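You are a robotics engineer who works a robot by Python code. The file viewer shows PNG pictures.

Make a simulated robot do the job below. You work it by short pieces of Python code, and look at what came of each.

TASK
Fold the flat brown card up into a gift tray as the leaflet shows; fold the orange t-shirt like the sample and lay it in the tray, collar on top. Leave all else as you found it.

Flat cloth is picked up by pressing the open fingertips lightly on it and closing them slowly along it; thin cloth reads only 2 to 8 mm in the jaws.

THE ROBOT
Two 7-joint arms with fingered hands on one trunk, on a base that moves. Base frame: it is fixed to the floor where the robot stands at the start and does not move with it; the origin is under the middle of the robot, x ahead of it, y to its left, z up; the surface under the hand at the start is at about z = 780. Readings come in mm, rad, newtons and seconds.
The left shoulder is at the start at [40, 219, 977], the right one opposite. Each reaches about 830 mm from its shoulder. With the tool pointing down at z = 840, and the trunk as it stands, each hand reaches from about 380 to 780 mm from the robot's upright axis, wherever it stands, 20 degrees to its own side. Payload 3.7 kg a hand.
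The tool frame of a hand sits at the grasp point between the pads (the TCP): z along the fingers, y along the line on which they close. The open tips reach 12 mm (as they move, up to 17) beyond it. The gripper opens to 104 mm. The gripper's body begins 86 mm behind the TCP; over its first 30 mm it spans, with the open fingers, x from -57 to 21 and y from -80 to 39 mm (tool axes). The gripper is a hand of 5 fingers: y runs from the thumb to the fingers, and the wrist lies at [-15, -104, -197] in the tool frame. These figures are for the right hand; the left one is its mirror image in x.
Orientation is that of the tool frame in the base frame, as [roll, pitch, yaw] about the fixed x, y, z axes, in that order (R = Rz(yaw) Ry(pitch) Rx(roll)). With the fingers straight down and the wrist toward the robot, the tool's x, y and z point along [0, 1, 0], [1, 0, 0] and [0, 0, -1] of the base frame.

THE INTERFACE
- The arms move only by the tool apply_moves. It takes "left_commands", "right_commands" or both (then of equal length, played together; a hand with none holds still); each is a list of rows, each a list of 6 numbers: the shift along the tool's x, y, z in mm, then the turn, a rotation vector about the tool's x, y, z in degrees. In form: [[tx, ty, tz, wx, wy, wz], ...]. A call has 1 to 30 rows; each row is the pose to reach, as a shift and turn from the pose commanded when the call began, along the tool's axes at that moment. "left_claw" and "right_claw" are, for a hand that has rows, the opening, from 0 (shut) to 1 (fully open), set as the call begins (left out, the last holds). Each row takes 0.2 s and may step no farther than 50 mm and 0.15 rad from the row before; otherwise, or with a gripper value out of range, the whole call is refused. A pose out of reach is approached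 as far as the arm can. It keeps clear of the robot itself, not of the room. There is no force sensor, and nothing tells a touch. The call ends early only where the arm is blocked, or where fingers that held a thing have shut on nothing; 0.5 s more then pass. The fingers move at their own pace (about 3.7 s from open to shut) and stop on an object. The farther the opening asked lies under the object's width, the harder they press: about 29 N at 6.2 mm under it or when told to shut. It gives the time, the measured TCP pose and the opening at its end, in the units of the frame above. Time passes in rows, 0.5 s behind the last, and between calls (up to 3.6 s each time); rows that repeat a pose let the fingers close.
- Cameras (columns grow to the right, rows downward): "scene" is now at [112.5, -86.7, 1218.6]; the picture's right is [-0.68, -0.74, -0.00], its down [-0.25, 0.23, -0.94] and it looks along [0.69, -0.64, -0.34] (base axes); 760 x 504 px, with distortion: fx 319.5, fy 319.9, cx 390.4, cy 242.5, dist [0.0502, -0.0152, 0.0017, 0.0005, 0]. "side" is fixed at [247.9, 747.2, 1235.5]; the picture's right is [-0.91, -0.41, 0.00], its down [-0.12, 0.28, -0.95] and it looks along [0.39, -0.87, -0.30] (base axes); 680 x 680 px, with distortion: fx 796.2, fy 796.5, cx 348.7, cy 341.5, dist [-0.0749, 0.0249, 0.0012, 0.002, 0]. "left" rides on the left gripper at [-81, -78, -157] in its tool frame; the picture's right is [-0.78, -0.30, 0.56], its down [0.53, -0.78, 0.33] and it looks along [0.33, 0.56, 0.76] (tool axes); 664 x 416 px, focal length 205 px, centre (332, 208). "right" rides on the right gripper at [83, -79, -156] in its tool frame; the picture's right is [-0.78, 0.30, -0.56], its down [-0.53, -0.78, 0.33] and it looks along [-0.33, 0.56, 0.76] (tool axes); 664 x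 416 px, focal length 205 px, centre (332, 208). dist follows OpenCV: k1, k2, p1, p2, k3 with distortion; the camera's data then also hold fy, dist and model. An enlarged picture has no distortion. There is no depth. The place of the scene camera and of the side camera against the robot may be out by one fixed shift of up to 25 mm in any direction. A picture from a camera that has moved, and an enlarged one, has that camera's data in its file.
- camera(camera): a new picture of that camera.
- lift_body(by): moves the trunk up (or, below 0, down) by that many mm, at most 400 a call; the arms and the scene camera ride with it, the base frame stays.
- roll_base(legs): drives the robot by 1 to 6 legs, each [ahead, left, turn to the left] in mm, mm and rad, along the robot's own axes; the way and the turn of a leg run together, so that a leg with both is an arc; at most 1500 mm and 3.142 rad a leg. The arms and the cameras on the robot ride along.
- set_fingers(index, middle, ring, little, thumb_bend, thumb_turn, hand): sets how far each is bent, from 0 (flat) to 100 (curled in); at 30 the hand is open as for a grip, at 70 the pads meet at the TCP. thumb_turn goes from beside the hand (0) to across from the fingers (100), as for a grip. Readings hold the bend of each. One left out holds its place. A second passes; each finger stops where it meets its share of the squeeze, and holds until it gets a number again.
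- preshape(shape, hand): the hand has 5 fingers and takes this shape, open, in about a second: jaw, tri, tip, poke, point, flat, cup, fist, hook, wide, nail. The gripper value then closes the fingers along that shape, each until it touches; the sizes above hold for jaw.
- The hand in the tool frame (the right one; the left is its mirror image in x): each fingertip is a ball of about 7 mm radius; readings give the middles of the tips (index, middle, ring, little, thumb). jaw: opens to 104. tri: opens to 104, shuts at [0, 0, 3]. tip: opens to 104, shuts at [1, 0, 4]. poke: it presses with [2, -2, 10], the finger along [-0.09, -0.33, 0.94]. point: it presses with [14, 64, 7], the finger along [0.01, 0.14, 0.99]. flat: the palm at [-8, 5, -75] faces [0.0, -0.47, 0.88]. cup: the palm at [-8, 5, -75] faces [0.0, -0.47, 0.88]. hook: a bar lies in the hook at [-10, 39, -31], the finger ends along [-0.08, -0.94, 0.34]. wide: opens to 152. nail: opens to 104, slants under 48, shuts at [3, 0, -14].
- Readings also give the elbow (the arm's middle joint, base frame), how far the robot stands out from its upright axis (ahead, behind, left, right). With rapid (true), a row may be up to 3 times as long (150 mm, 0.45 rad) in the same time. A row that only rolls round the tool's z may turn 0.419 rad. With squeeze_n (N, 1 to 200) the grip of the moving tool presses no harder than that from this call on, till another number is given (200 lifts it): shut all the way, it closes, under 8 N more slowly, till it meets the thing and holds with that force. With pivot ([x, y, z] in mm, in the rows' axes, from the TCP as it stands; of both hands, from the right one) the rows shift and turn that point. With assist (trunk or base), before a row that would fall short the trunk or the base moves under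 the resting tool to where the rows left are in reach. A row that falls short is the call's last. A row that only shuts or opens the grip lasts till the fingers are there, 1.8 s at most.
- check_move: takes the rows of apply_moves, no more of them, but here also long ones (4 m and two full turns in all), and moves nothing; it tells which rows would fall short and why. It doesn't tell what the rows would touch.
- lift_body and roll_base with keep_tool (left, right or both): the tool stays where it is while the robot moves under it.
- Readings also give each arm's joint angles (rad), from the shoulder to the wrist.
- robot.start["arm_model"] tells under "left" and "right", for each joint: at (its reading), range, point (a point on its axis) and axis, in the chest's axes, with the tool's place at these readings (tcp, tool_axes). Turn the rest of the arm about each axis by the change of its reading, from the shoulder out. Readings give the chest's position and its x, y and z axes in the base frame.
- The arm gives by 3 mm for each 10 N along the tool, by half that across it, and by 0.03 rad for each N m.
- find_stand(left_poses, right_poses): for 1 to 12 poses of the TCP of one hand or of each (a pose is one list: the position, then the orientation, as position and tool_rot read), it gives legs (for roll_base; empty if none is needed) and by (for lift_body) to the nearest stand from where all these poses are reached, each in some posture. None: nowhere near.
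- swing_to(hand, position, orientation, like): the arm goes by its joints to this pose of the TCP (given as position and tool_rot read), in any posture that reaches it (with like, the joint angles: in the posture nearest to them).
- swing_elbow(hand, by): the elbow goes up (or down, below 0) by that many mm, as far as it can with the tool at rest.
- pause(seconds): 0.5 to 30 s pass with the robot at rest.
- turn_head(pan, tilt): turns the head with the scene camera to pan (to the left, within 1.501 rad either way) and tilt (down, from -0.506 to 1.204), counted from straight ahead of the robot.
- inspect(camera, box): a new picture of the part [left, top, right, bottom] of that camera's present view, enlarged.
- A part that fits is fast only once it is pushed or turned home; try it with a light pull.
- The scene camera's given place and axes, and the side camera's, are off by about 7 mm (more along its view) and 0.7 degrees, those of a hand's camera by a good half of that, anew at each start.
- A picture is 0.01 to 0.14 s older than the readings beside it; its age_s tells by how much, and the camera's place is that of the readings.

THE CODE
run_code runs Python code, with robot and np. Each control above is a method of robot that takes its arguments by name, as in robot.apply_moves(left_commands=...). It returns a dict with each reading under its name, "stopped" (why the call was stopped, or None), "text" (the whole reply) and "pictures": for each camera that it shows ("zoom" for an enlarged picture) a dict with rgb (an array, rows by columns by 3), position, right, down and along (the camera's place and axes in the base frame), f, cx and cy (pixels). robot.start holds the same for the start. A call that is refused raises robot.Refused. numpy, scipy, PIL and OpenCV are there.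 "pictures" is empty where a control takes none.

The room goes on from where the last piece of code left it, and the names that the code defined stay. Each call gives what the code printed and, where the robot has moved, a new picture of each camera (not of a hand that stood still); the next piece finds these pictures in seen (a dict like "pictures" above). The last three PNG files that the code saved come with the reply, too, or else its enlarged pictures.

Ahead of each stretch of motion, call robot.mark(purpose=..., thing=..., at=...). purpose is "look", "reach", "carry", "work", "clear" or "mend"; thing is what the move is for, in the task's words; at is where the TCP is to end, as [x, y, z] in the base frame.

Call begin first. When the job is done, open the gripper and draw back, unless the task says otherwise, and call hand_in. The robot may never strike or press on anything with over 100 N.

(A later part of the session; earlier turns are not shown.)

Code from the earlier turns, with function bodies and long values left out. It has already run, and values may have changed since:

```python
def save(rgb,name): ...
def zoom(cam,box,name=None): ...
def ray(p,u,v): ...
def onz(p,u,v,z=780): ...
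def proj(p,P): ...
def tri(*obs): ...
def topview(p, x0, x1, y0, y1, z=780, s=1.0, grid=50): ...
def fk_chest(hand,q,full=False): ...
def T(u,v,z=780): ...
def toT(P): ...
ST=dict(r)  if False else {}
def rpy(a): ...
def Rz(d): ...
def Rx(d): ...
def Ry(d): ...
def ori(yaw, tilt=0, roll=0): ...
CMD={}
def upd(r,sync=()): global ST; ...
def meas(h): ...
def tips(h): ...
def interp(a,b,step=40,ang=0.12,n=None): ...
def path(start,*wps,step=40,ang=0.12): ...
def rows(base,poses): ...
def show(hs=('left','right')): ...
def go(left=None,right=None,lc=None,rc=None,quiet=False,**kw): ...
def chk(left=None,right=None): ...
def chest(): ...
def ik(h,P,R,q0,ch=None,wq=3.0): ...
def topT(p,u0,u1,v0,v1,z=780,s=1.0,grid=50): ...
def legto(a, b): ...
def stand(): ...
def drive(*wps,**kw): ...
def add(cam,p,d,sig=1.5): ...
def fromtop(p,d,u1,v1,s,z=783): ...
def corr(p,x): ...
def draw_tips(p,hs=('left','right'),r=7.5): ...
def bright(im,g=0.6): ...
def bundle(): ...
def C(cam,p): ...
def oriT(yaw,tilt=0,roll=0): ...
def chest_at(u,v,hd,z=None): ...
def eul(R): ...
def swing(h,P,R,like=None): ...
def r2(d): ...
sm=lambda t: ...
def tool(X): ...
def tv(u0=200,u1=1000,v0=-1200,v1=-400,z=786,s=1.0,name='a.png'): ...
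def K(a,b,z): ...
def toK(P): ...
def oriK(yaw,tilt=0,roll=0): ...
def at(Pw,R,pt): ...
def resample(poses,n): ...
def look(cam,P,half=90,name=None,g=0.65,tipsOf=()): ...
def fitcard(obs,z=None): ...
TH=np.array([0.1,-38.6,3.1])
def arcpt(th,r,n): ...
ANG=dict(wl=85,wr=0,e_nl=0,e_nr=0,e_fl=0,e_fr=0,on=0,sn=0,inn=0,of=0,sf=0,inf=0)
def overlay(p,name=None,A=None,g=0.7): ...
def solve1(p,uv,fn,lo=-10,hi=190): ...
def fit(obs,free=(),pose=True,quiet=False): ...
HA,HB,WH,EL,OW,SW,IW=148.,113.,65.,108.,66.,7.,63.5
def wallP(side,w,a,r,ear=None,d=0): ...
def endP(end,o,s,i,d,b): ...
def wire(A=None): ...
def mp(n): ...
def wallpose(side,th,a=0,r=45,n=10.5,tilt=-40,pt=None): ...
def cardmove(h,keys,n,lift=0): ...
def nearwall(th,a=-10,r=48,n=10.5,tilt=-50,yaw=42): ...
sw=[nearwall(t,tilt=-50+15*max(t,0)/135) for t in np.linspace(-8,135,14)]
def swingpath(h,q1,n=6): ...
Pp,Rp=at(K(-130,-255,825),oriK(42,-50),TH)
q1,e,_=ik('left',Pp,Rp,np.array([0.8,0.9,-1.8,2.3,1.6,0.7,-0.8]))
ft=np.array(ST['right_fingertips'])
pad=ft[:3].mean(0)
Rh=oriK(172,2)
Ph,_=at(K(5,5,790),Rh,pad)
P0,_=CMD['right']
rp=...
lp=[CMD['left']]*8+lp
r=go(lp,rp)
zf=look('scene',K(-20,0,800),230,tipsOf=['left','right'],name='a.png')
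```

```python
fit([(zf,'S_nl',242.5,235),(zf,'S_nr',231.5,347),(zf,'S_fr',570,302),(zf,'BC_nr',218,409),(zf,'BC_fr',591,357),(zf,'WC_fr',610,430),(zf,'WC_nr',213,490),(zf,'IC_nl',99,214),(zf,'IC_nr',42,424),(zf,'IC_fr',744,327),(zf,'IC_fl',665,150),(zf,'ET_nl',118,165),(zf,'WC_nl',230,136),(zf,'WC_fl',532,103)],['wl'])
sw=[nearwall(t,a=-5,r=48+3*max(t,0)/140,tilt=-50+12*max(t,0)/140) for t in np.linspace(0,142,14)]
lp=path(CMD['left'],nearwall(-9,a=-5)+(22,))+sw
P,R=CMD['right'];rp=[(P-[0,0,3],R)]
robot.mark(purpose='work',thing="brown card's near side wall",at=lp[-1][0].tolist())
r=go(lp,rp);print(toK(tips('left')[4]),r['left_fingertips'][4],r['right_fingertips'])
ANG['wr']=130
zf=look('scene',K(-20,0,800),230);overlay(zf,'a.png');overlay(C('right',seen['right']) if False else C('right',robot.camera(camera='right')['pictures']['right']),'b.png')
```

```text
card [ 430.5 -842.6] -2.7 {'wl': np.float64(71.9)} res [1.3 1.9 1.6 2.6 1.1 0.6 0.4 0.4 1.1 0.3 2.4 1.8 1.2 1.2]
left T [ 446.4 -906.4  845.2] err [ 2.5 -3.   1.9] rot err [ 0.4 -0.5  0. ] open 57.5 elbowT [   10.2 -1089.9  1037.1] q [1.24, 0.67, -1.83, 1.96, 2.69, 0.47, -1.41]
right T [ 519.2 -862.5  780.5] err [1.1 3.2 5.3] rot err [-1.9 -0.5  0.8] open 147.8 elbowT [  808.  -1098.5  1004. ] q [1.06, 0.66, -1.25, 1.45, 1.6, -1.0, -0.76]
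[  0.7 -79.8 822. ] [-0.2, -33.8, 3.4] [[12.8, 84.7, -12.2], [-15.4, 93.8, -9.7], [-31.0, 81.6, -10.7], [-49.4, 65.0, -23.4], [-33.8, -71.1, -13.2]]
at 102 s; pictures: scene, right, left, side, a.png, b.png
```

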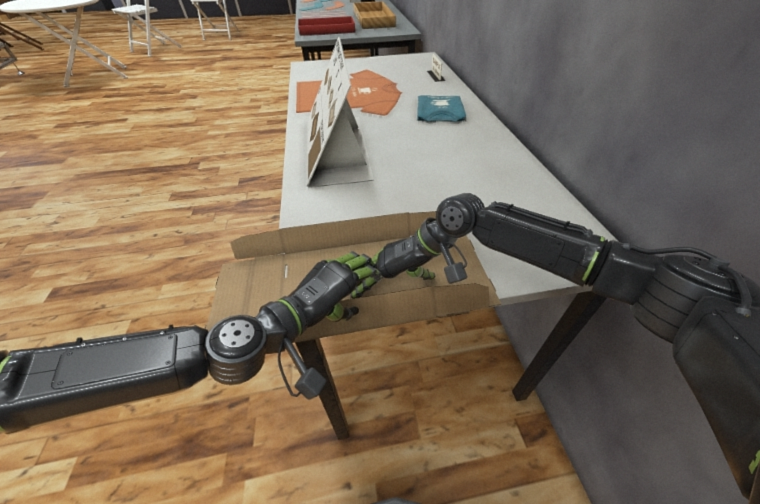

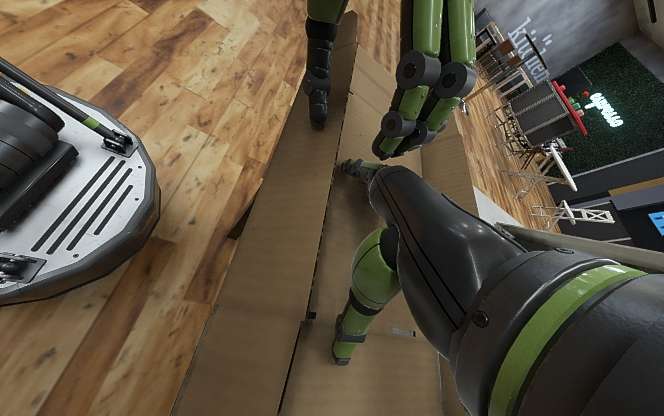

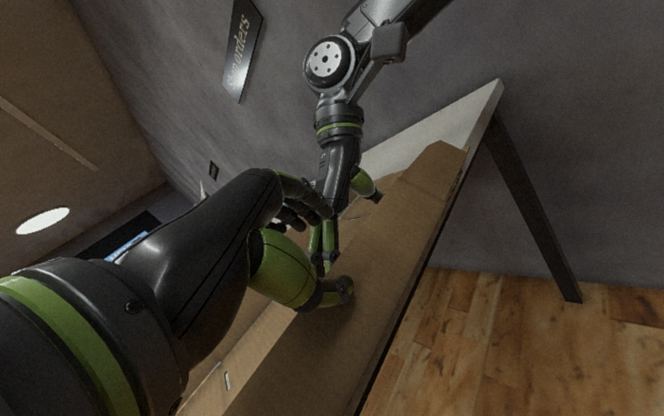

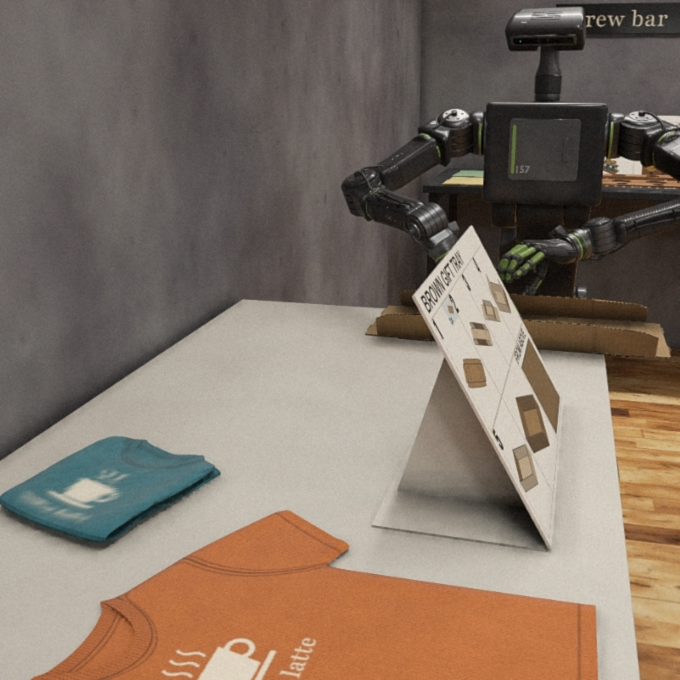

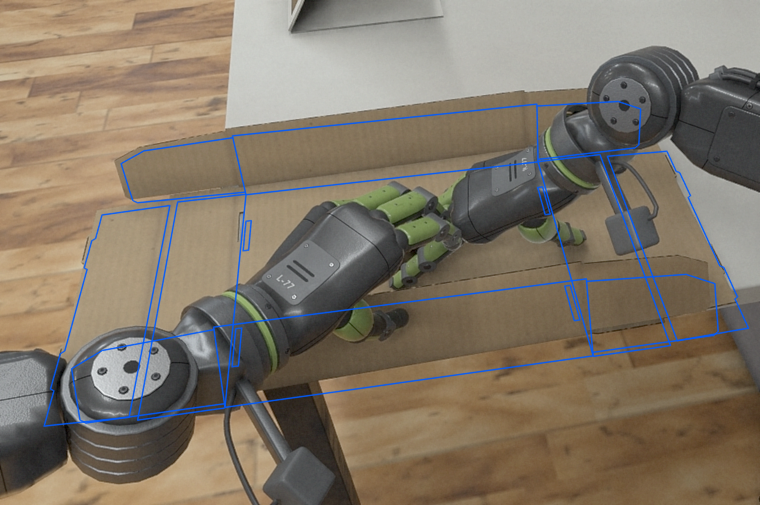

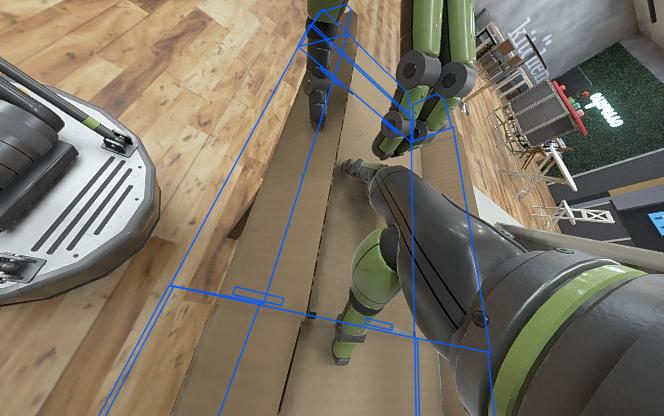

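```python
zr_=look('scene',K(190,-40,800),90,'a.png');pr=C('right',seen['right'])
zq=C('right',zoom('right',[190,250,440,410]));save(bright(zq['rgb']),'b.png')
```

```text
at 102 s; pictures: a.png, b.png
```

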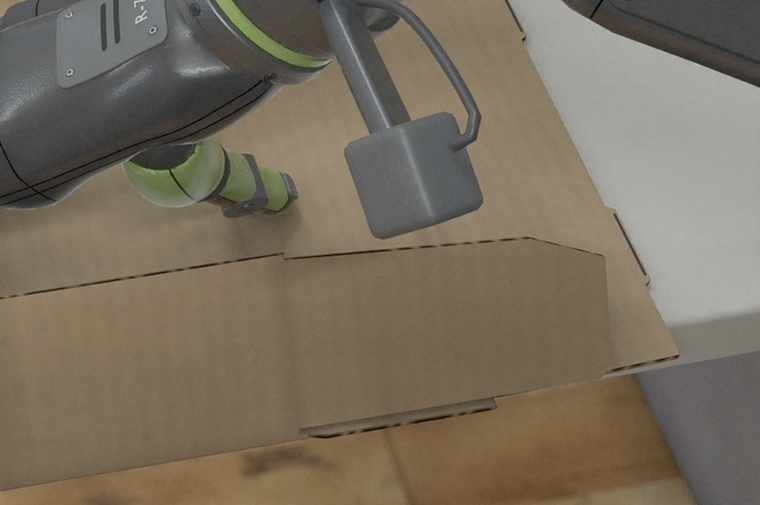

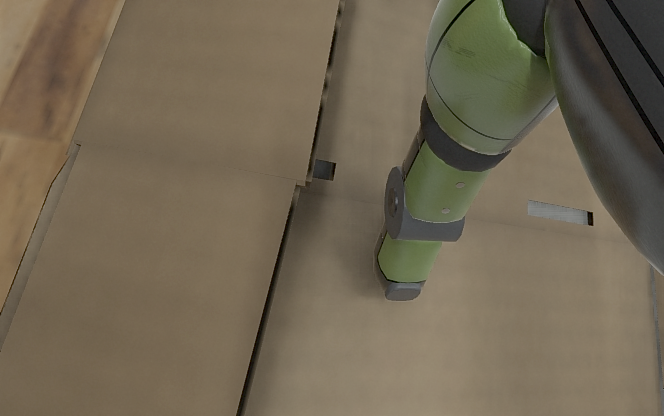

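```python
fit([(zf,'S_nl',239.5,227),(zf,'IC_nl',97,211),(zf,'ET_nl',115,161),(zf,'WC_nl',225,129),(zf,'WC_fl',524,91),(zr_,'IC_fr',679,355),(zr_,'OC_fr',495,404),(zr_,'BC_fr',300,432),(zr_,'WC_fr',284,254)],['wl','wr'])
a=toK(tri((zr_,284,255),(zq,306,184))[0]);b=toK(tri((zr_,300,430),(zq,80,145))[0]);print(a,b,np.degrees(np.arctan2(a[2]-b[2],-(a[1]-b[1]))),toK(tips('left')[4]))
```

```text
card [ 428.5 -826.4] -0.6 {'wl': np.float64(72.4), 'wr': np.float64(121.8)} res [2.7 1.3 2.  0.4 0.7 0.2 1.7 2.6 1.1]
[154.  -58.6 805.7] [ 152.7 -102.8  762.2] 135.42373447183317 [ -0.1 -95.9 822. ]
at 102 s; pictures: none, as the robot has not moved
```

```python
P,R=CMD['left'];d=K(0,8,0)-K(0,0,0)+[0,0,-11]
lp=path(CMD['left'],(P+d,None,5));lp+=[lp[-1]]*12
robot.mark(purpose='work',thing="brown card's near side wall",at=lp[-1][0].tolist())
r=go(lp);print(toK(tips('left')[4]),r['left_fingertips'][4])
zr_=look('scene',K(190,-40,800),90,'a.png')
lp=[nearwall(t,a=-5,r=50,tilt=-38) for t in (128,112,96,80,64)]
robot.mark(purpose='clear',thing="brown card's near side wall",at=lp[-1][0].tolist())
r=go(lp)
zf=look('scene',K(0,0,800),230,'b.png');zr2=look('scene',K(190,-40,800),110,'c.png')
```

```text
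left T [ 446.7 -900.1  838.9] err [ 2.7 -4.6  6.6] rot err [-0.2 -0.6  0.3] open 65.1 elbowT [   11.9 -1091.9  1029. ] q [1.2, 0.66, -1.8, 1.92, 2.64, 0.44, -1.39]
[ -4.2 -92.7 812.7] [-0.1, -39.8, 2.1]
left T [ 444.2 -952.4  844.3] err [ 0.8 -0.5  0.3] rot err [-0.  -0.1  0.2] open 61.7 elbowT [    2.6 -1099.4  1027.9] q [1.19, 0.7, -1.87, 2.12, 2.65, 0.67, -1.44]
at 107 s; pictures: scene, left, side, a.png, b.png, c.png
```

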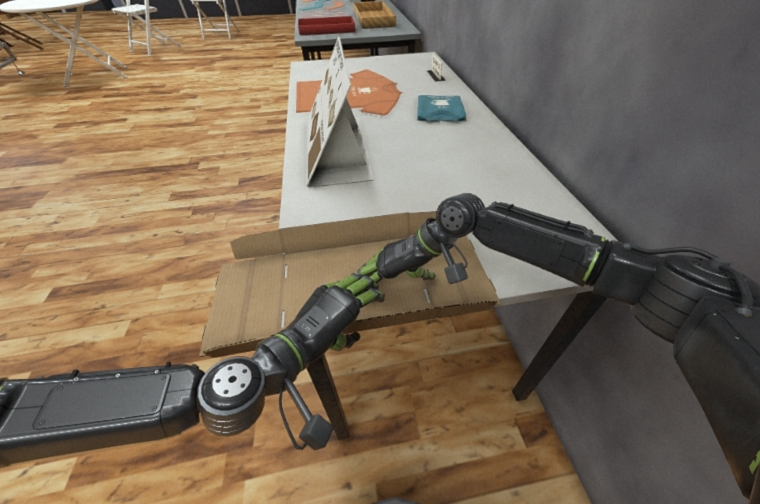

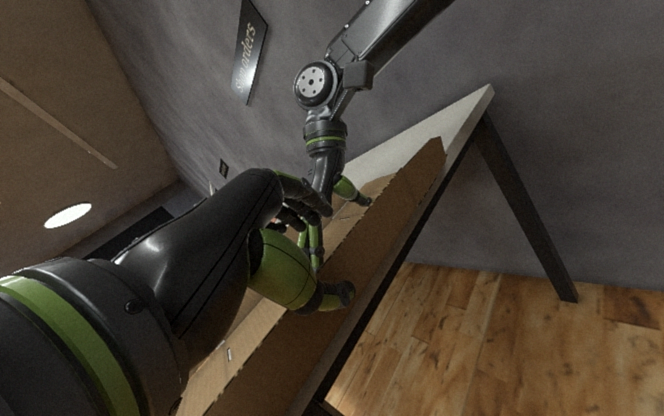

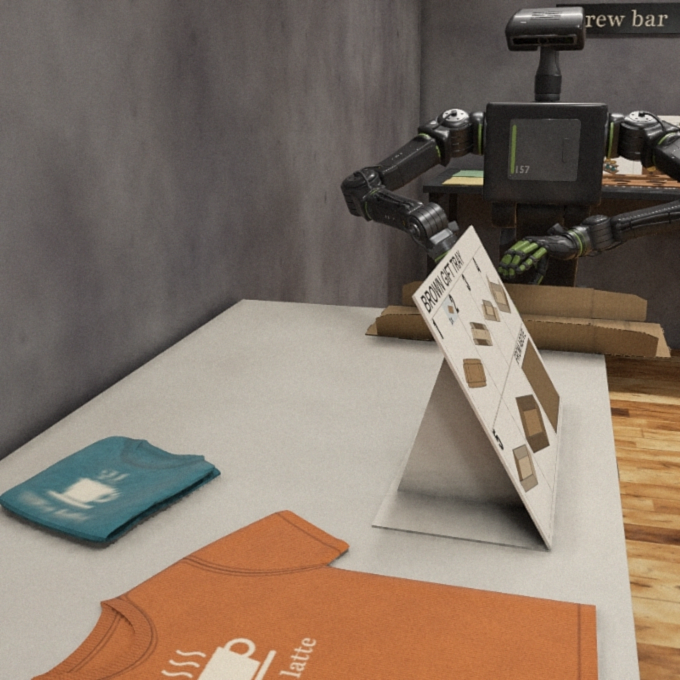

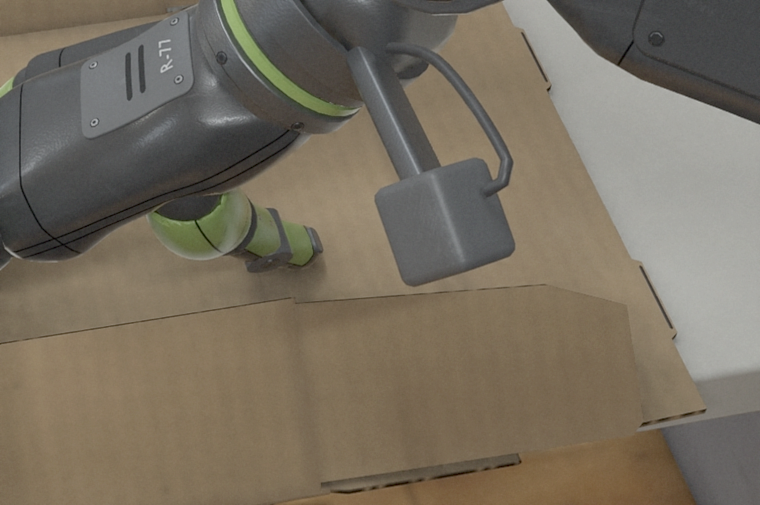

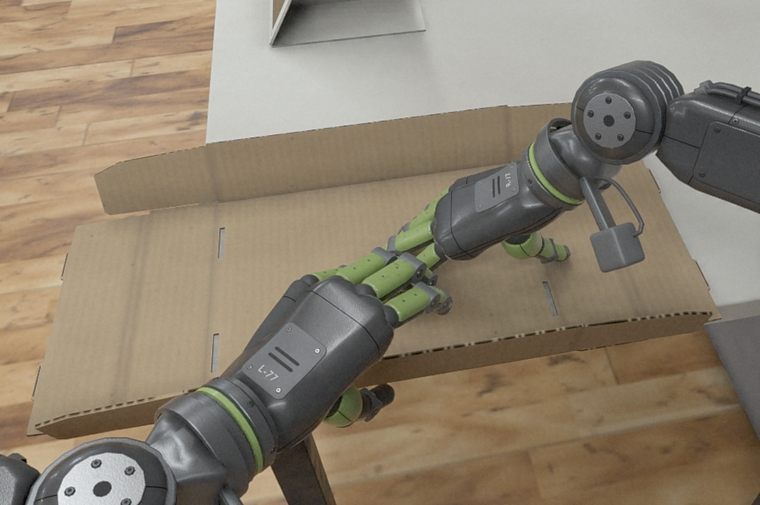

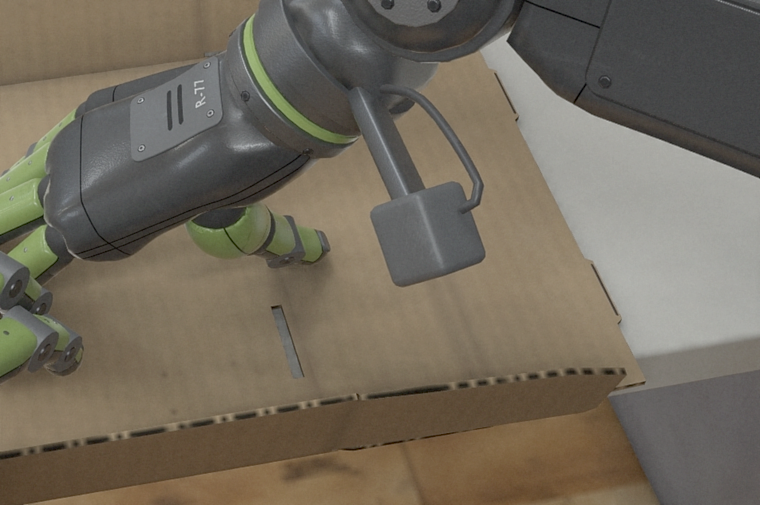

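```python
ANG['wr']=75
fit([(zf,'S_nl',222,242),(zf,'S_nr',215.5,354),(zf,'IC_nl',76,226),(zf,'IC_nr',27,435),(zf,'ET_nl',94,175),(zf,'WC_nl',207,144),(zf,'WC_fl',506,105),(zf,'ET_nr',35,425),(zr2,'IC_fr',646,383),(zr2,'S_fr',288,342),(zr2,'WC_fr',356,394),(zr2,'ET_fr',626,369)],['wl','wr'])
overlay(zf,'a.png')
```

```text
card [ 428.1 -826.7] -0.7 {'wl': np.float64(70.4), 'wr': np.float64(74.9)} res [1.2 1.9 1.1 1.2 1.1 1.6 1.6 0.9 0.1 1.5 2.1 1.1]
at 107 s; pictures: a.png
```

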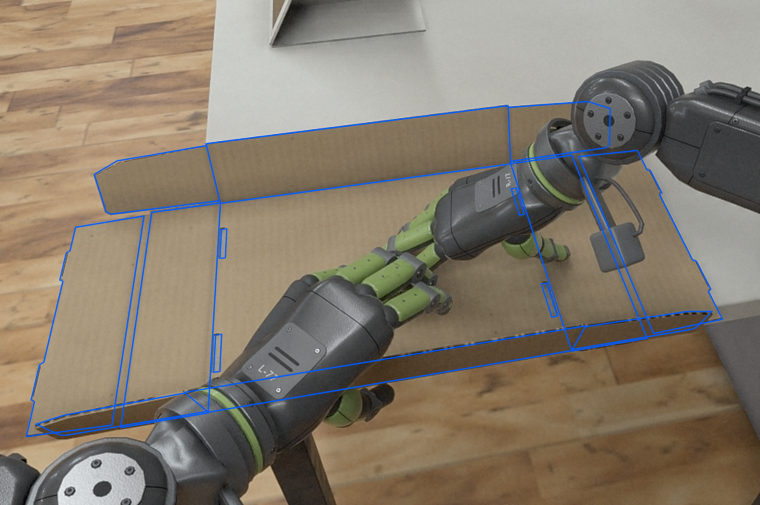

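```python
def earpt(end,side,e,d=72,r=38,n=12):
    w=ANG['w'+('l' if side>0 else 'r')];P=wallP(side,w,HA*end,r,e,d);N=wallP(side,w,HA*end,r,e-90,1)-wallP(side,w,HA*end,r,e,0)
    return P+n*N
def ikseq(h,poses,q=None,every=1):
    q=np.array(ST[h+'_joint angles'] if q is None else q)
    for i,(P,R) in enumerate(poses):
        q,e,pp=ik(h,P,R,q)
        if i%every==0 or i==len(poses)-1: print('  ',np.round(q,2).tolist(),round(e,1),toT(pp[3]))
    return q
IDX=np.array([-6.3,38.3,4.2])
es=np.linspace(0,150,13)
near=[at(earpt(-1,-1,e),oriK(42-32*e/150,-36),TH) for e in es]
app=path(CMD['left'],at(K(-120,-168,812),oriK(42,-36),TH)+(35,),at(earpt(-1,-1,-14),oriK(42,-36),TH)+(30,))
chk(app+near);q=ikseq('left',app+near,every=3)
far=[at(earpt(-1,1,e,d=62+10*e/150,n=11+8*max(0,e-90)/60),oriK(85-20*e/150,22-10*e/150),[-6.5,58.3,2.3]) for e in es]
print('far');ikseq('left',far,[1.3,0.4,-1.2,0.9,1.2,-1.2,0.6],every=3)
```

```text
left every row is in reach
left fingertips at the last pose, as now bent (base frame): [[544.0, -821.0, 871.0], [538.0, -805.0, 871.0], [531.0, -791.0, 874.0], [522.0, -777.0, 886.0], [481.0, -835.0, 826.0]]
   [1.19, 0.79, -1.88, 2.16, 2.62, 0.62, -1.43] 0.0 [  -22.  -1117.5  1032.6]
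   [1.12, 1.1, -1.83, 2.22, 2.42, 0.4, -1.32] 0.0 [  -83.5 -1191.9  1052.2]
   [0.86, 1.28, -1.51, 2.12, 1.76, 0.14, -0.68] 0.5 [ -107.6 -1250.8  1056.4]
   [1.37, 1.25, -2.01, 1.96, 0.93, 0.26, 0.27] 0.1 [ -104.7 -1221.2  1095.5]
   [1.62, 1.05, -2.25, 1.77, 0.72, 0.42, 0.61] 0.0 [  -76.7 -1162.1  1123.5]
   [1.67, 0.86, -2.3, 1.63, 0.66, 0.53, 0.73] 0.0 [  -40.5 -1115.8  1134.9]
   [1.66, 0.73, -2.31, 1.59, 0.63, 0.59, 0.77] 0.0 [   -9.7 -1087.2  1136.4]
   [1.65, 0.67, -2.31, 1.6, 0.61, 0.61, 0.76] 0.0 [    3.  -1077.3  1134.9]
far
   [1.34, 0.37, -1.28, 0.81, 1.19, -1.32, 0.32] 0.0 [   93.1 -1038.1  1062.8]
   [1.3, 0.55, -1.28, 1.18, 1.18, -1.34, 0.41] 0.0 [   40.1 -1062.7  1057.4]
   [1.28, 0.61, -1.28, 1.4, 1.16, -1.34, 0.48] 0.0 [   23.1 -1073.6  1054.8]
   [1.27, 0.58, -1.29, 1.46, 1.13, -1.31, 0.49] 0.0 [   33.2 -1068.5  1050.7]
   [1.27, 0.48, -1.3, 1.37, 1.11, -1.24, 0.41] 0.0 [   59.4 -1056.1  1045.3]
at 107 s; pictures: scene, side
```

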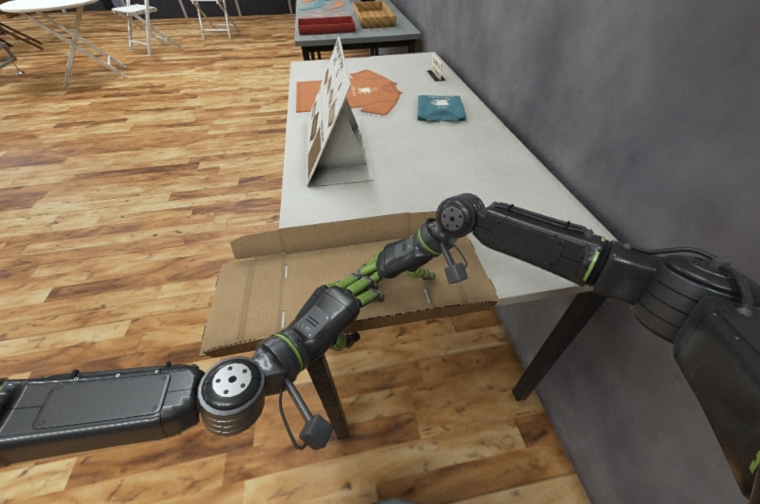

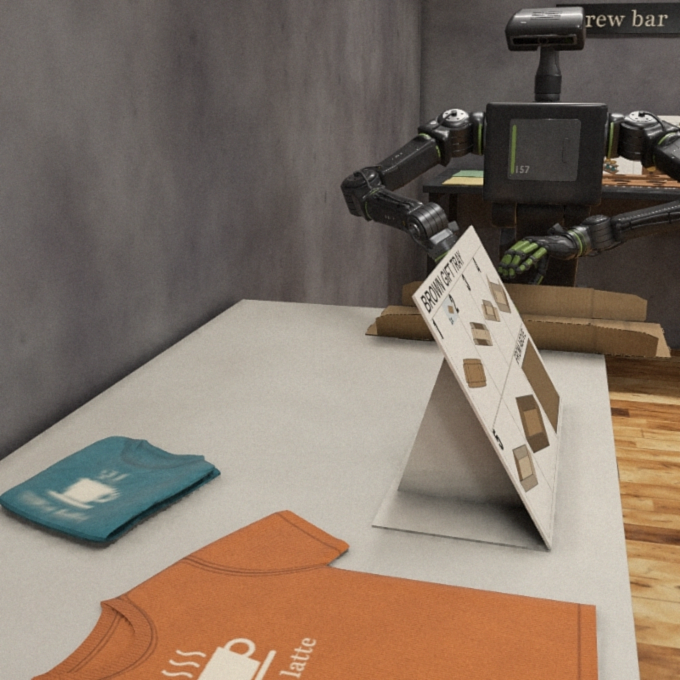

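```python
robot.mark(purpose='work',thing="brown card's near left ear",at=near[-1][0].tolist())
r=go(app+near+[near[-1]]*2);print(toK(tips('left')[4]),r['left_fingertips'][4])
ANG['e_nr']=148
zf=look('scene',K(-130,-30,800),140);overlay(zf,'a.png')
```

```text
left T [ 365.5 -899.1  851.6] err [ 1.  -0.1  0.1] rot err [ 0.3 -0.3 -0. ] open 61.5 elbowT [   -5.2 -1085.   1121. ] q [1.59, 0.72, -2.2, 1.6, 0.44, 0.57, 0.88]
[-90.9 -78.4 827. ] [0.0, -38.5, 2.7]
at 113 s; pictures: scene, left, side, a.png
```

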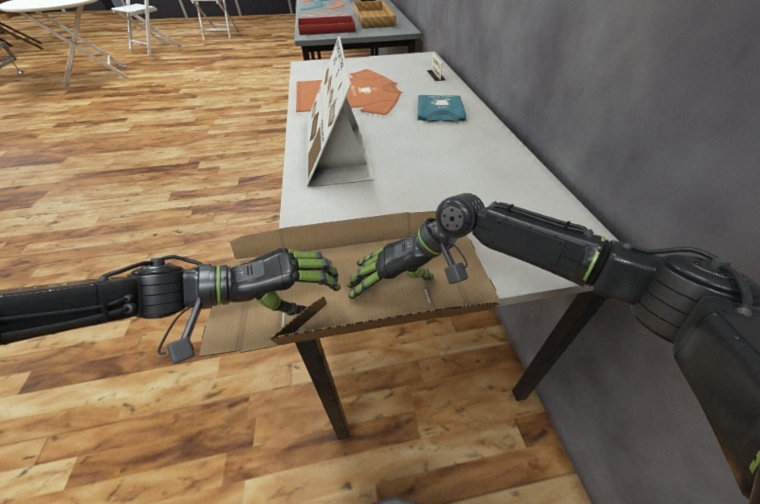

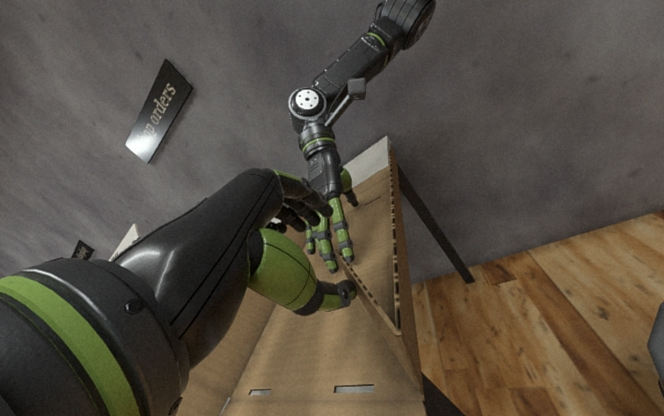

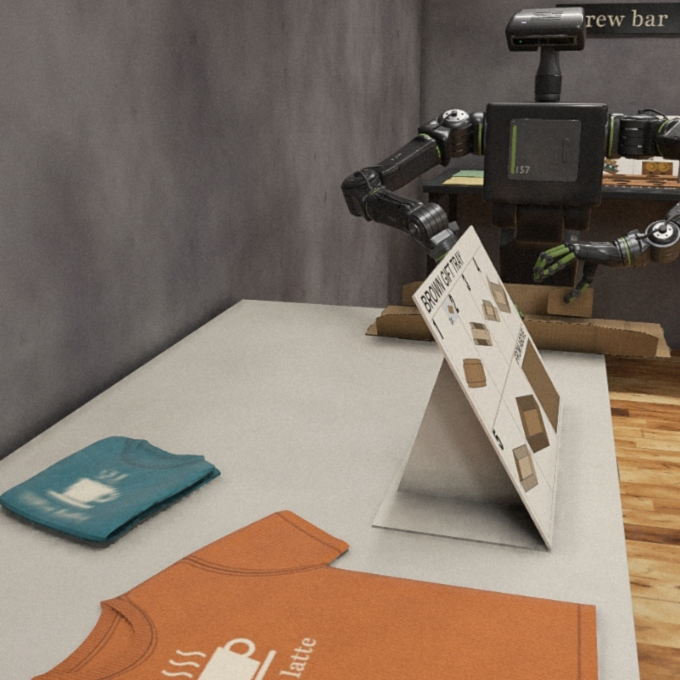

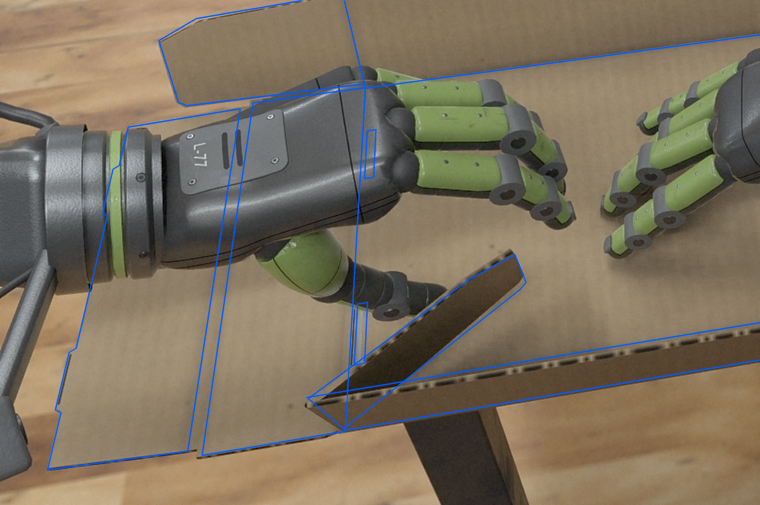

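```python
IDX1=np.array([-6.5,58.3,2.3])
back=[at(earpt(-1,-1,e),oriK(10,-36),TH) for e in (135,118,102)]
back+=[(back[-1][0]+[0,0,18]+(K(-12,0,0)-K(0,0,0)),back[-1][1]),(back[-1][0]+[0,0,45]+(K(-22,10,0)-K(0,0,0)),back[-1][1])]
pre=at(earpt(-1,1,-14,d=62,n=14),far[0][1],IDX1)
tr_=path(back[-1],(K(-170,30,915),oriK(40,-10),35),(pre[0]+[0,0,62],pre[1],35),pre+(22,))
chk(back+tr_);chk(tr_[-6:]+far)
robot.mark(purpose='reach',thing="brown card's far left ear",at=pre[0].tolist())
```

```text
left left hand would fall short: row 18, 19, 20, 21, 22 (row 18: joint 5, 7 at its end (1 is at the shoulder); short by 3.0 mm and 0.052 rad; another posture of the arm reaches the last pose; with assist the robot looks for a place from which the rows are in reach)
left fingertips at the last pose, as now bent (base frame): [[336.0, -643.0, 809.0], [320.0, -645.0, 810.0], [303.0, -643.0, 813.0], [287.0, -637.0, 823.0], [335.0, -715.0, 840.0]]
left left hand would fall short: row 2, 3, 4, 5, 6, 7, 8, 9, 10, 11, 12, 13, 14, 15, 16, 17 (row 2: joint 5, 7 at its end (1 is at the shoulder); short by 3.0 mm and 0.052 rad; another posture of the arm reaches the last pose; with assist the robot looks for a place from which the rows are in reach)
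left fingertips at the last pose, as now bent (base frame): [[450.0, -702.0, 833.0], [433.0, -698.0, 833.0], [418.0, -692.0, 837.0], [404.0, -682.0, 848.0], [422.0, -773.0, 850.0]]
at 113 s; pictures: scene, side
```

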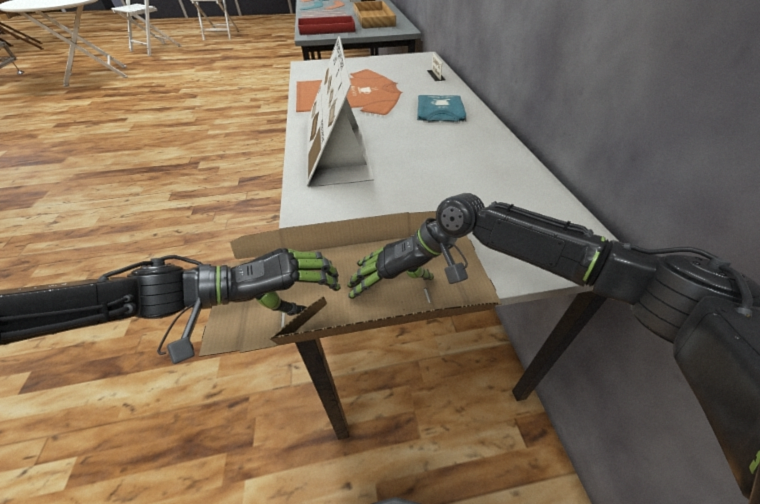

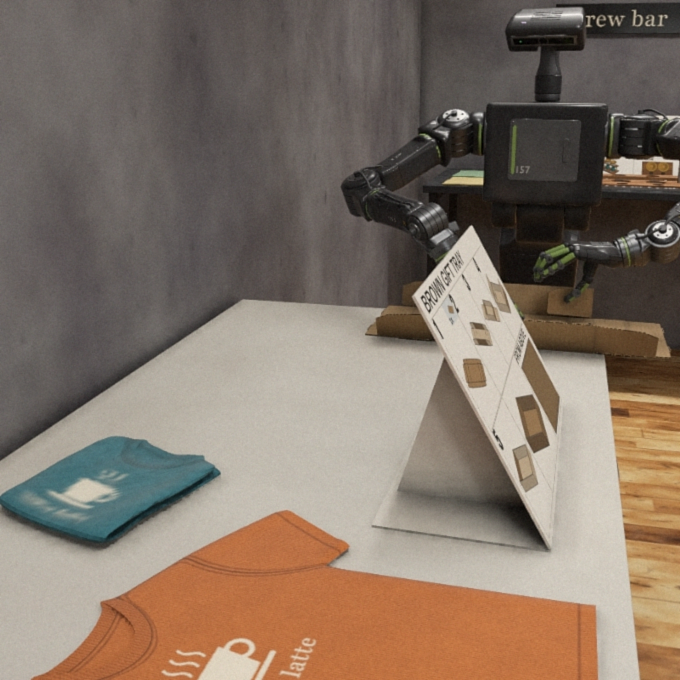

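```python
robot.mark(purpose='clear',thing="brown card's near left ear",at=back[-1][0].tolist())
back2=back+[(back[-1][0]+[0,0,25]+(K(-10,10,0)-K(0,0,0)),back[-1][1])]
r=go(back2)
Pp,Rp=pre[0]+[0,0,55],pre[1]
q1,e,_=ik('left',Pp,Rp,np.array([1.4,0.4,-1.3,0.9,1.1,-1.3,0.4]));print(q1.round(2).tolist(),e);swingpath('left',q1,8)
zf=look('scene',K(-130,-30,800),140,'a.png')
```

```text
left T [ 281.7 -852.   928. ] err [ 1.8  0.3 -0.4] rot err [ 0.1 -0.4  0.3] open 61.5 elbowT [  -30.6 -1109.3  1155. ] q [1.74, 0.82, -2.19, 1.42, 0.2, 0.85, 1.22]
[1.43, 0.3, -1.25, 0.68, 1.2, -1.39, 0.25] 0.06073840812921354
  tcp [ 279.8 -852.1  929.2] thumb [ 250.6 -856.7  904.4] index [ 314.5 -853.   949.2] elbow [  -32.6 -1108.3  1153.8]
  tcp [ 285.2 -743.6  963.5] thumb [ 258.2 -752.3  937.3] index [ 319.  -737.4  984.1] elbow [  -13.8 -1090.5  1148.2]
  tcp [ 265.1 -659.   994.5] thumb [ 241.6 -673.5  967.5] index [ 295.7 -644.2 1015.7] elbow [    6.  -1074.7  1141.1]
  tcp [ 229.8 -606.  1006.4] thumb [ 211.5 -627.7  980.2] index [ 254.7 -582.  1026.7] elbow [   26.7 -1060.8  1132.8]
  tcp [ 195.  -588.1  991.7] thumb [ 183.1 -617.3  969.4] index [ 212.7 -555.8 1007.7] elbow [   48.1 -1049.   1123.3]
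  tcp [ 176.6 -605.1  955.2] thumb [ 171.  -640.5  941. ] index [ 187.6 -567.2  962.4] elbow [   70.  -1039.3  1112.9]
  tcp [ 183.6 -653.1  912.3] thumb [ 181.4 -691.6  910.3] index [ 191.3 -614.1  907. ] elbow [   92.3 -1031.8  1101.9]
  tcp [ 213.5 -723.7  882.7] thumb [ 209.8 -760.2  894.6] index [ 223.3 -689.4  864.3] elbow [  114.8 -1026.6  1090.3]
at 115 s; pictures: scene, left, side, a.png
```

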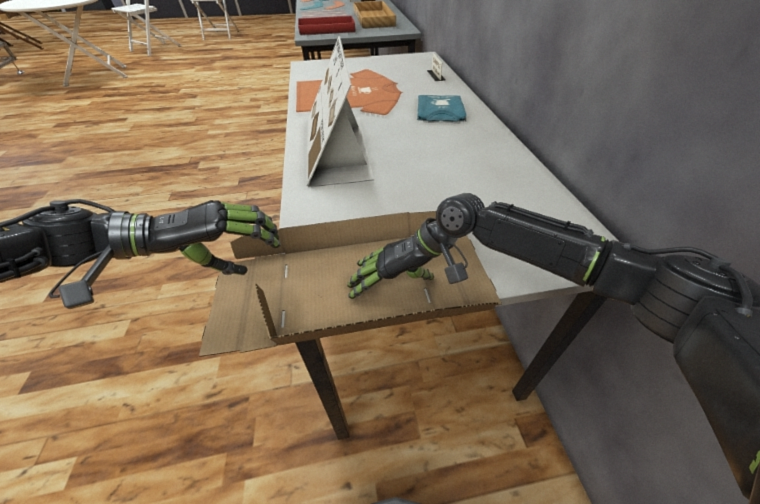

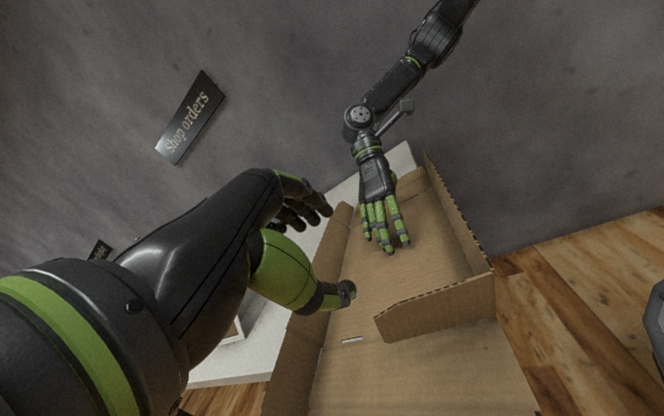

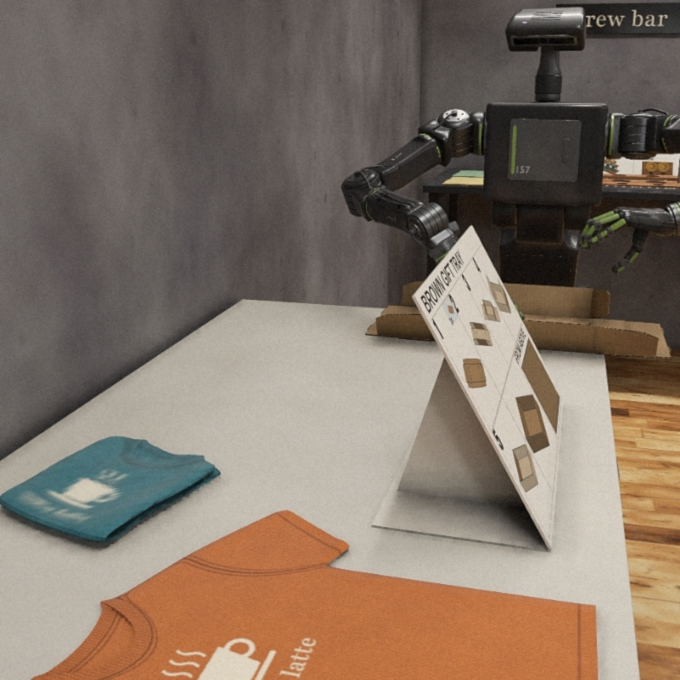

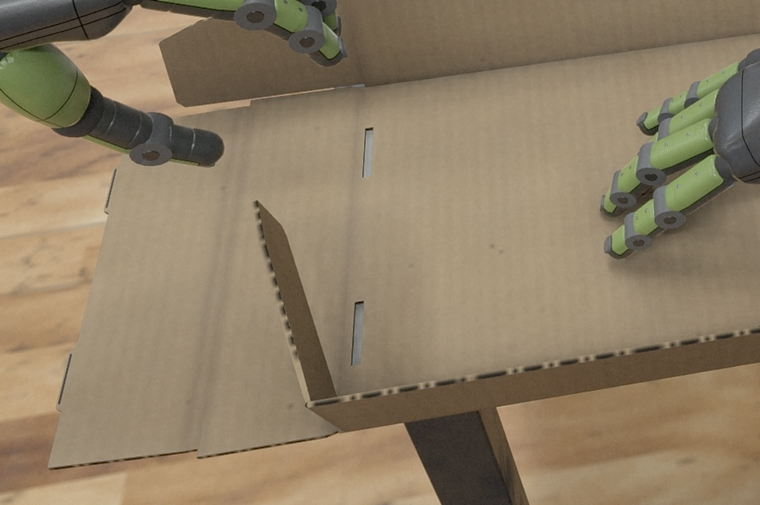

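```python
ANG['e_nr']=70;fit([(zf,'ET_nr',256,202)],['e_nr'],pose=False)
robot.mark(purpose='reach',thing="brown card's far left ear",at=pre[0].tolist())
swing('left',Pp,Rp,q1)
es=np.linspace(0,158,14)
far=[at(earpt(-1,1,e,d=62+10*e/150,n=11+5*max(0,e-90)/60),oriK(85-20*e/150,22-10*e/150),IDX1) for e in es]
lp=path(CMD['left'],pre+(18,))
go(lp,lc=1.0)
print([toK(t) for t in tips('left')]);chk(far)
zf=look('scene',K(-170,60,800),140,'a.png',tipsOf=['left'])
```

```text
card [ 428.1 -826.7] -0.7 {'e_nr': np.float64(74.4)} res [0.2]
None
left T [ 214.5 -723.1  882.2] err [0. 0. 0.] rot err [0. 0. 0.] open 61.5 elbowT [  115.8 -1028.1  1087.8] q [1.42, 0.3, -1.21, 0.69, 1.17, -1.4, 0.25]
left T [ 212.  -724.2  828.2] err [-1.5 -0.5  0.5] rot err [-0.2  0.1 -0.1] open 101.8 elbowT [  119.3 -1031.7  1061. ] q [1.33, 0.29, -1.21, 0.66, 1.14, -1.31, 0.23]
[array([-207. ,  151.9,  804.1]), array([-223.7,  153.8,  802.7]), array([-240.2,  157.6,  806. ]), array([-255.3,  163.1,  825.6]), array([-222.1,   44.3,  848.3])]
left every row is in reach
left fingertips at the last pose, as now bent (base frame): [[458.0, -675.0, 828.0], [442.0, -669.0, 827.0], [427.0, -662.0, 830.0], [412.0, -657.0, 849.0], [418.0, -782.0, 852.0]]
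at 121 s; pictures: scene, left, side, a.png
```

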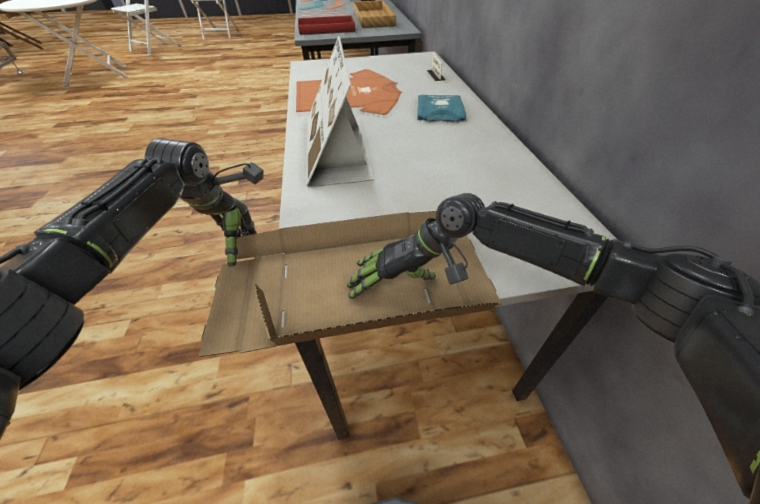

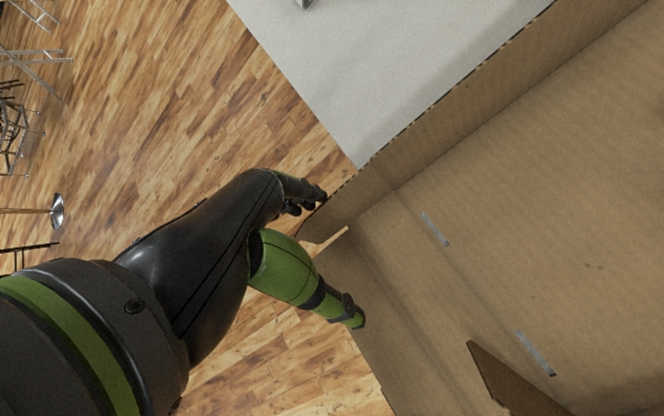

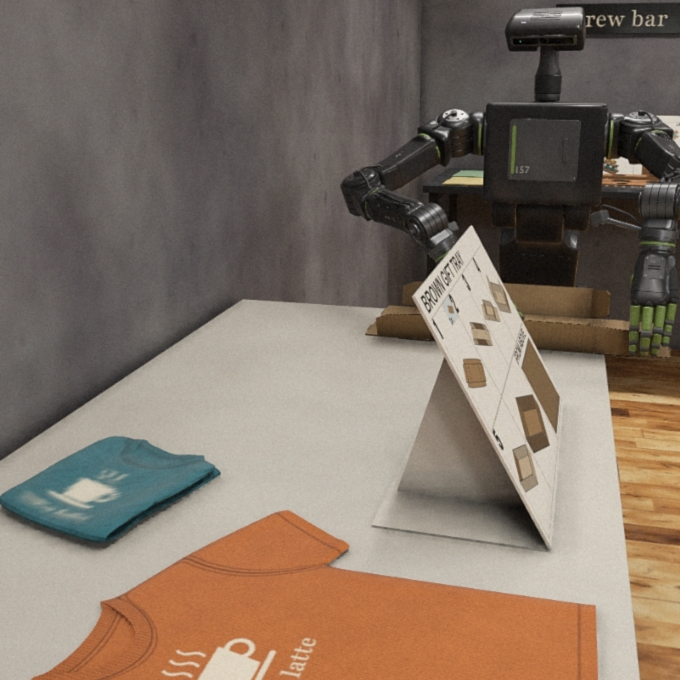

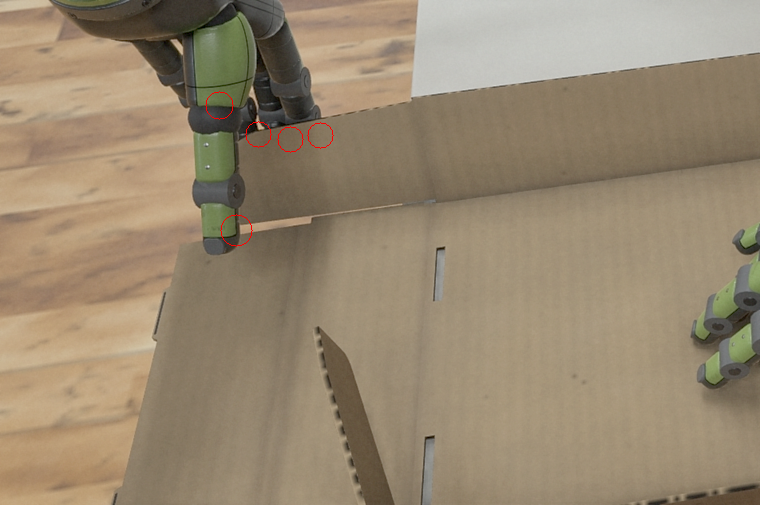

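```python
def farpose(e,end=-1,idx=IDX1): return at(earpt(end,1,e,d=62+10*e/150,n=11+8*max(0,e-90)/60)+(K(3*-end,0,0)-K(0,0,0)),oriK(90-end*(-5-10*e/150) if end>0 else 85-10*e/150,24),idx)
far=[farpose(e) for e in np.linspace(0,156,14)]
print([np.round(toK(P+R@[0,-59.5,2])).tolist() for P,R in far[4:]])
robot.mark(purpose='work',thing="brown card's far left ear",at=far[-1][0].tolist())
r=go(far+[far[-1]]*2)
ANG['e_nl']=152
zf=look('scene',K(-130,30,800),140);overlay(zf,'a.png');overlay(C('left',robot.camera(camera='left')['pictures']['left']),'b.png')
```

```text
[[-219.0, -18.0, 875.0], [-211.0, -28.0, 879.0], [-201.0, -36.0, 882.0], [-189.0, -41.0, 884.0], [-177.0, -44.0, 885.0], [-165.0, -44.0, 885.0], [-154.0, -42.0, 884.0], [-142.0, -37.0, 883.0], [-131.0, -30.0, 881.0], [-122.0, -21.0, 877.0]]
left T [ 320.4 -794.6  856.4] err [-1.1 -1.5  1.3] rot err [ 0.3  0.1 -0.1] open 102.1 elbowT [  118.9 -1033.9  1054.1] q [1.31, 0.29, -1.23, 1.1, 1.13, -1.48, 0.46]
at 124 s; pictures: scene, left, side, a.png, b.png
```

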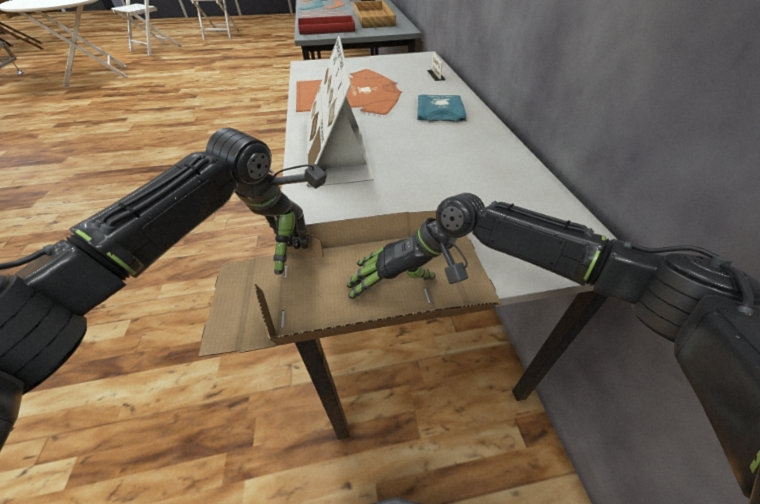

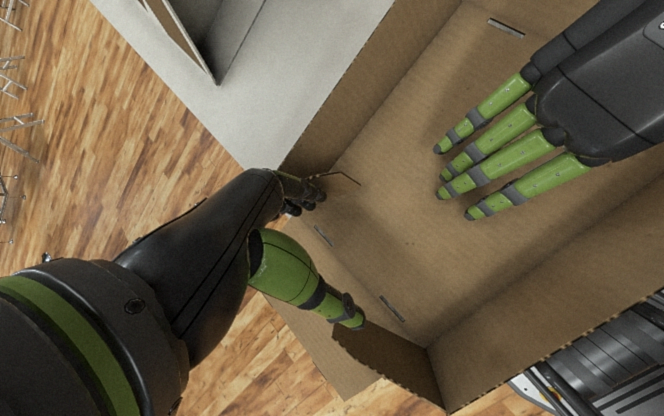

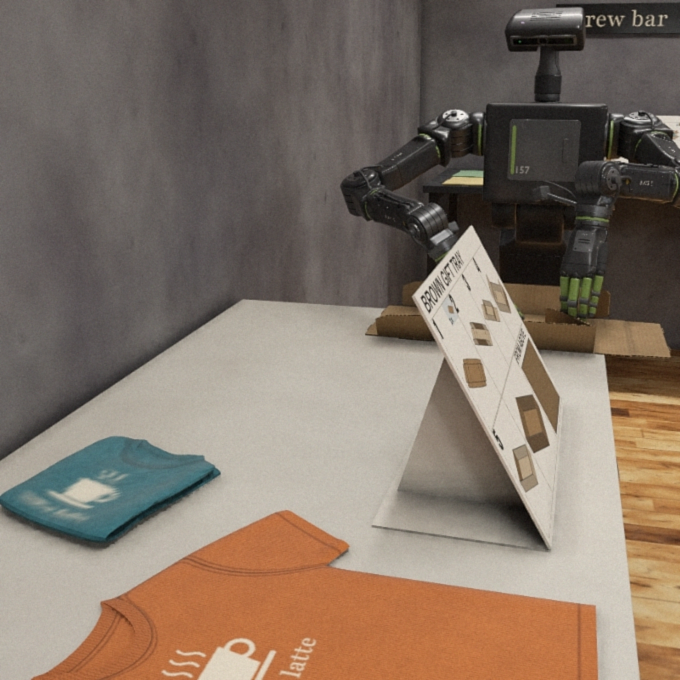

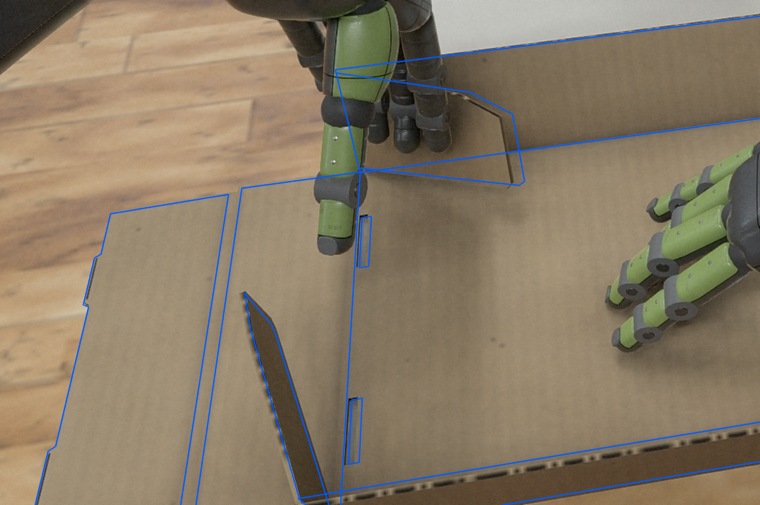

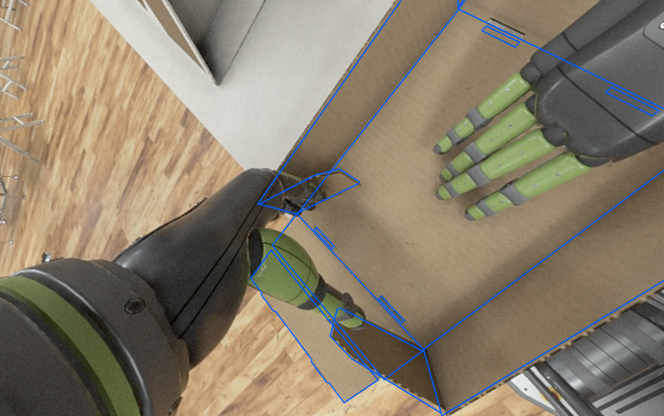

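```python
back=[farpose(e) for e in (140,122,104)]
P,R=back[-1];back+=[(P+[0,0,20]+(K(-10,0,0)-K(0,0,0)),R),(P+[0,0,48]+(K(-16,-5,0)-K(0,0,0)),R),(P+[0,0,62]+(K(-10,-12,0)-K(0,0,0)),R)]
P,R=CMD['right']
rp=[CMD['right']]*5+path(CMD['right'],(P+[0,0,3],None,3),(P+[0,0,3]+T(12,-36,0),None,8))
robot.mark(purpose='carry',thing='brown card',at=rp[-1][0].tolist())
r=go(back,rp)
zf=look('scene',K(0,-20,800),230,'a.png')
```

```text
left T [ 258.7 -827.3  925.8] err [-1.4 -0.8  1.2] rot err [ 0.1 -0.1 -0. ] open 101.2 elbowT [   50.7 -1053.6  1078.9] q [1.37, 0.51, -1.16, 1.38, 1.21, -1.64, 0.56]
right T [ 531.2 -900.3  780.8] err [1.1 1.4 2.6] rot err [-1.1 -0.3  0.3] open 152.7 elbowT [  834.7 -1120.   1008.1] q [1.03, 0.76, -1.27, 1.63, 1.56, -0.98, -0.68]
at 127 s; pictures: scene, right, left, side, a.png
```

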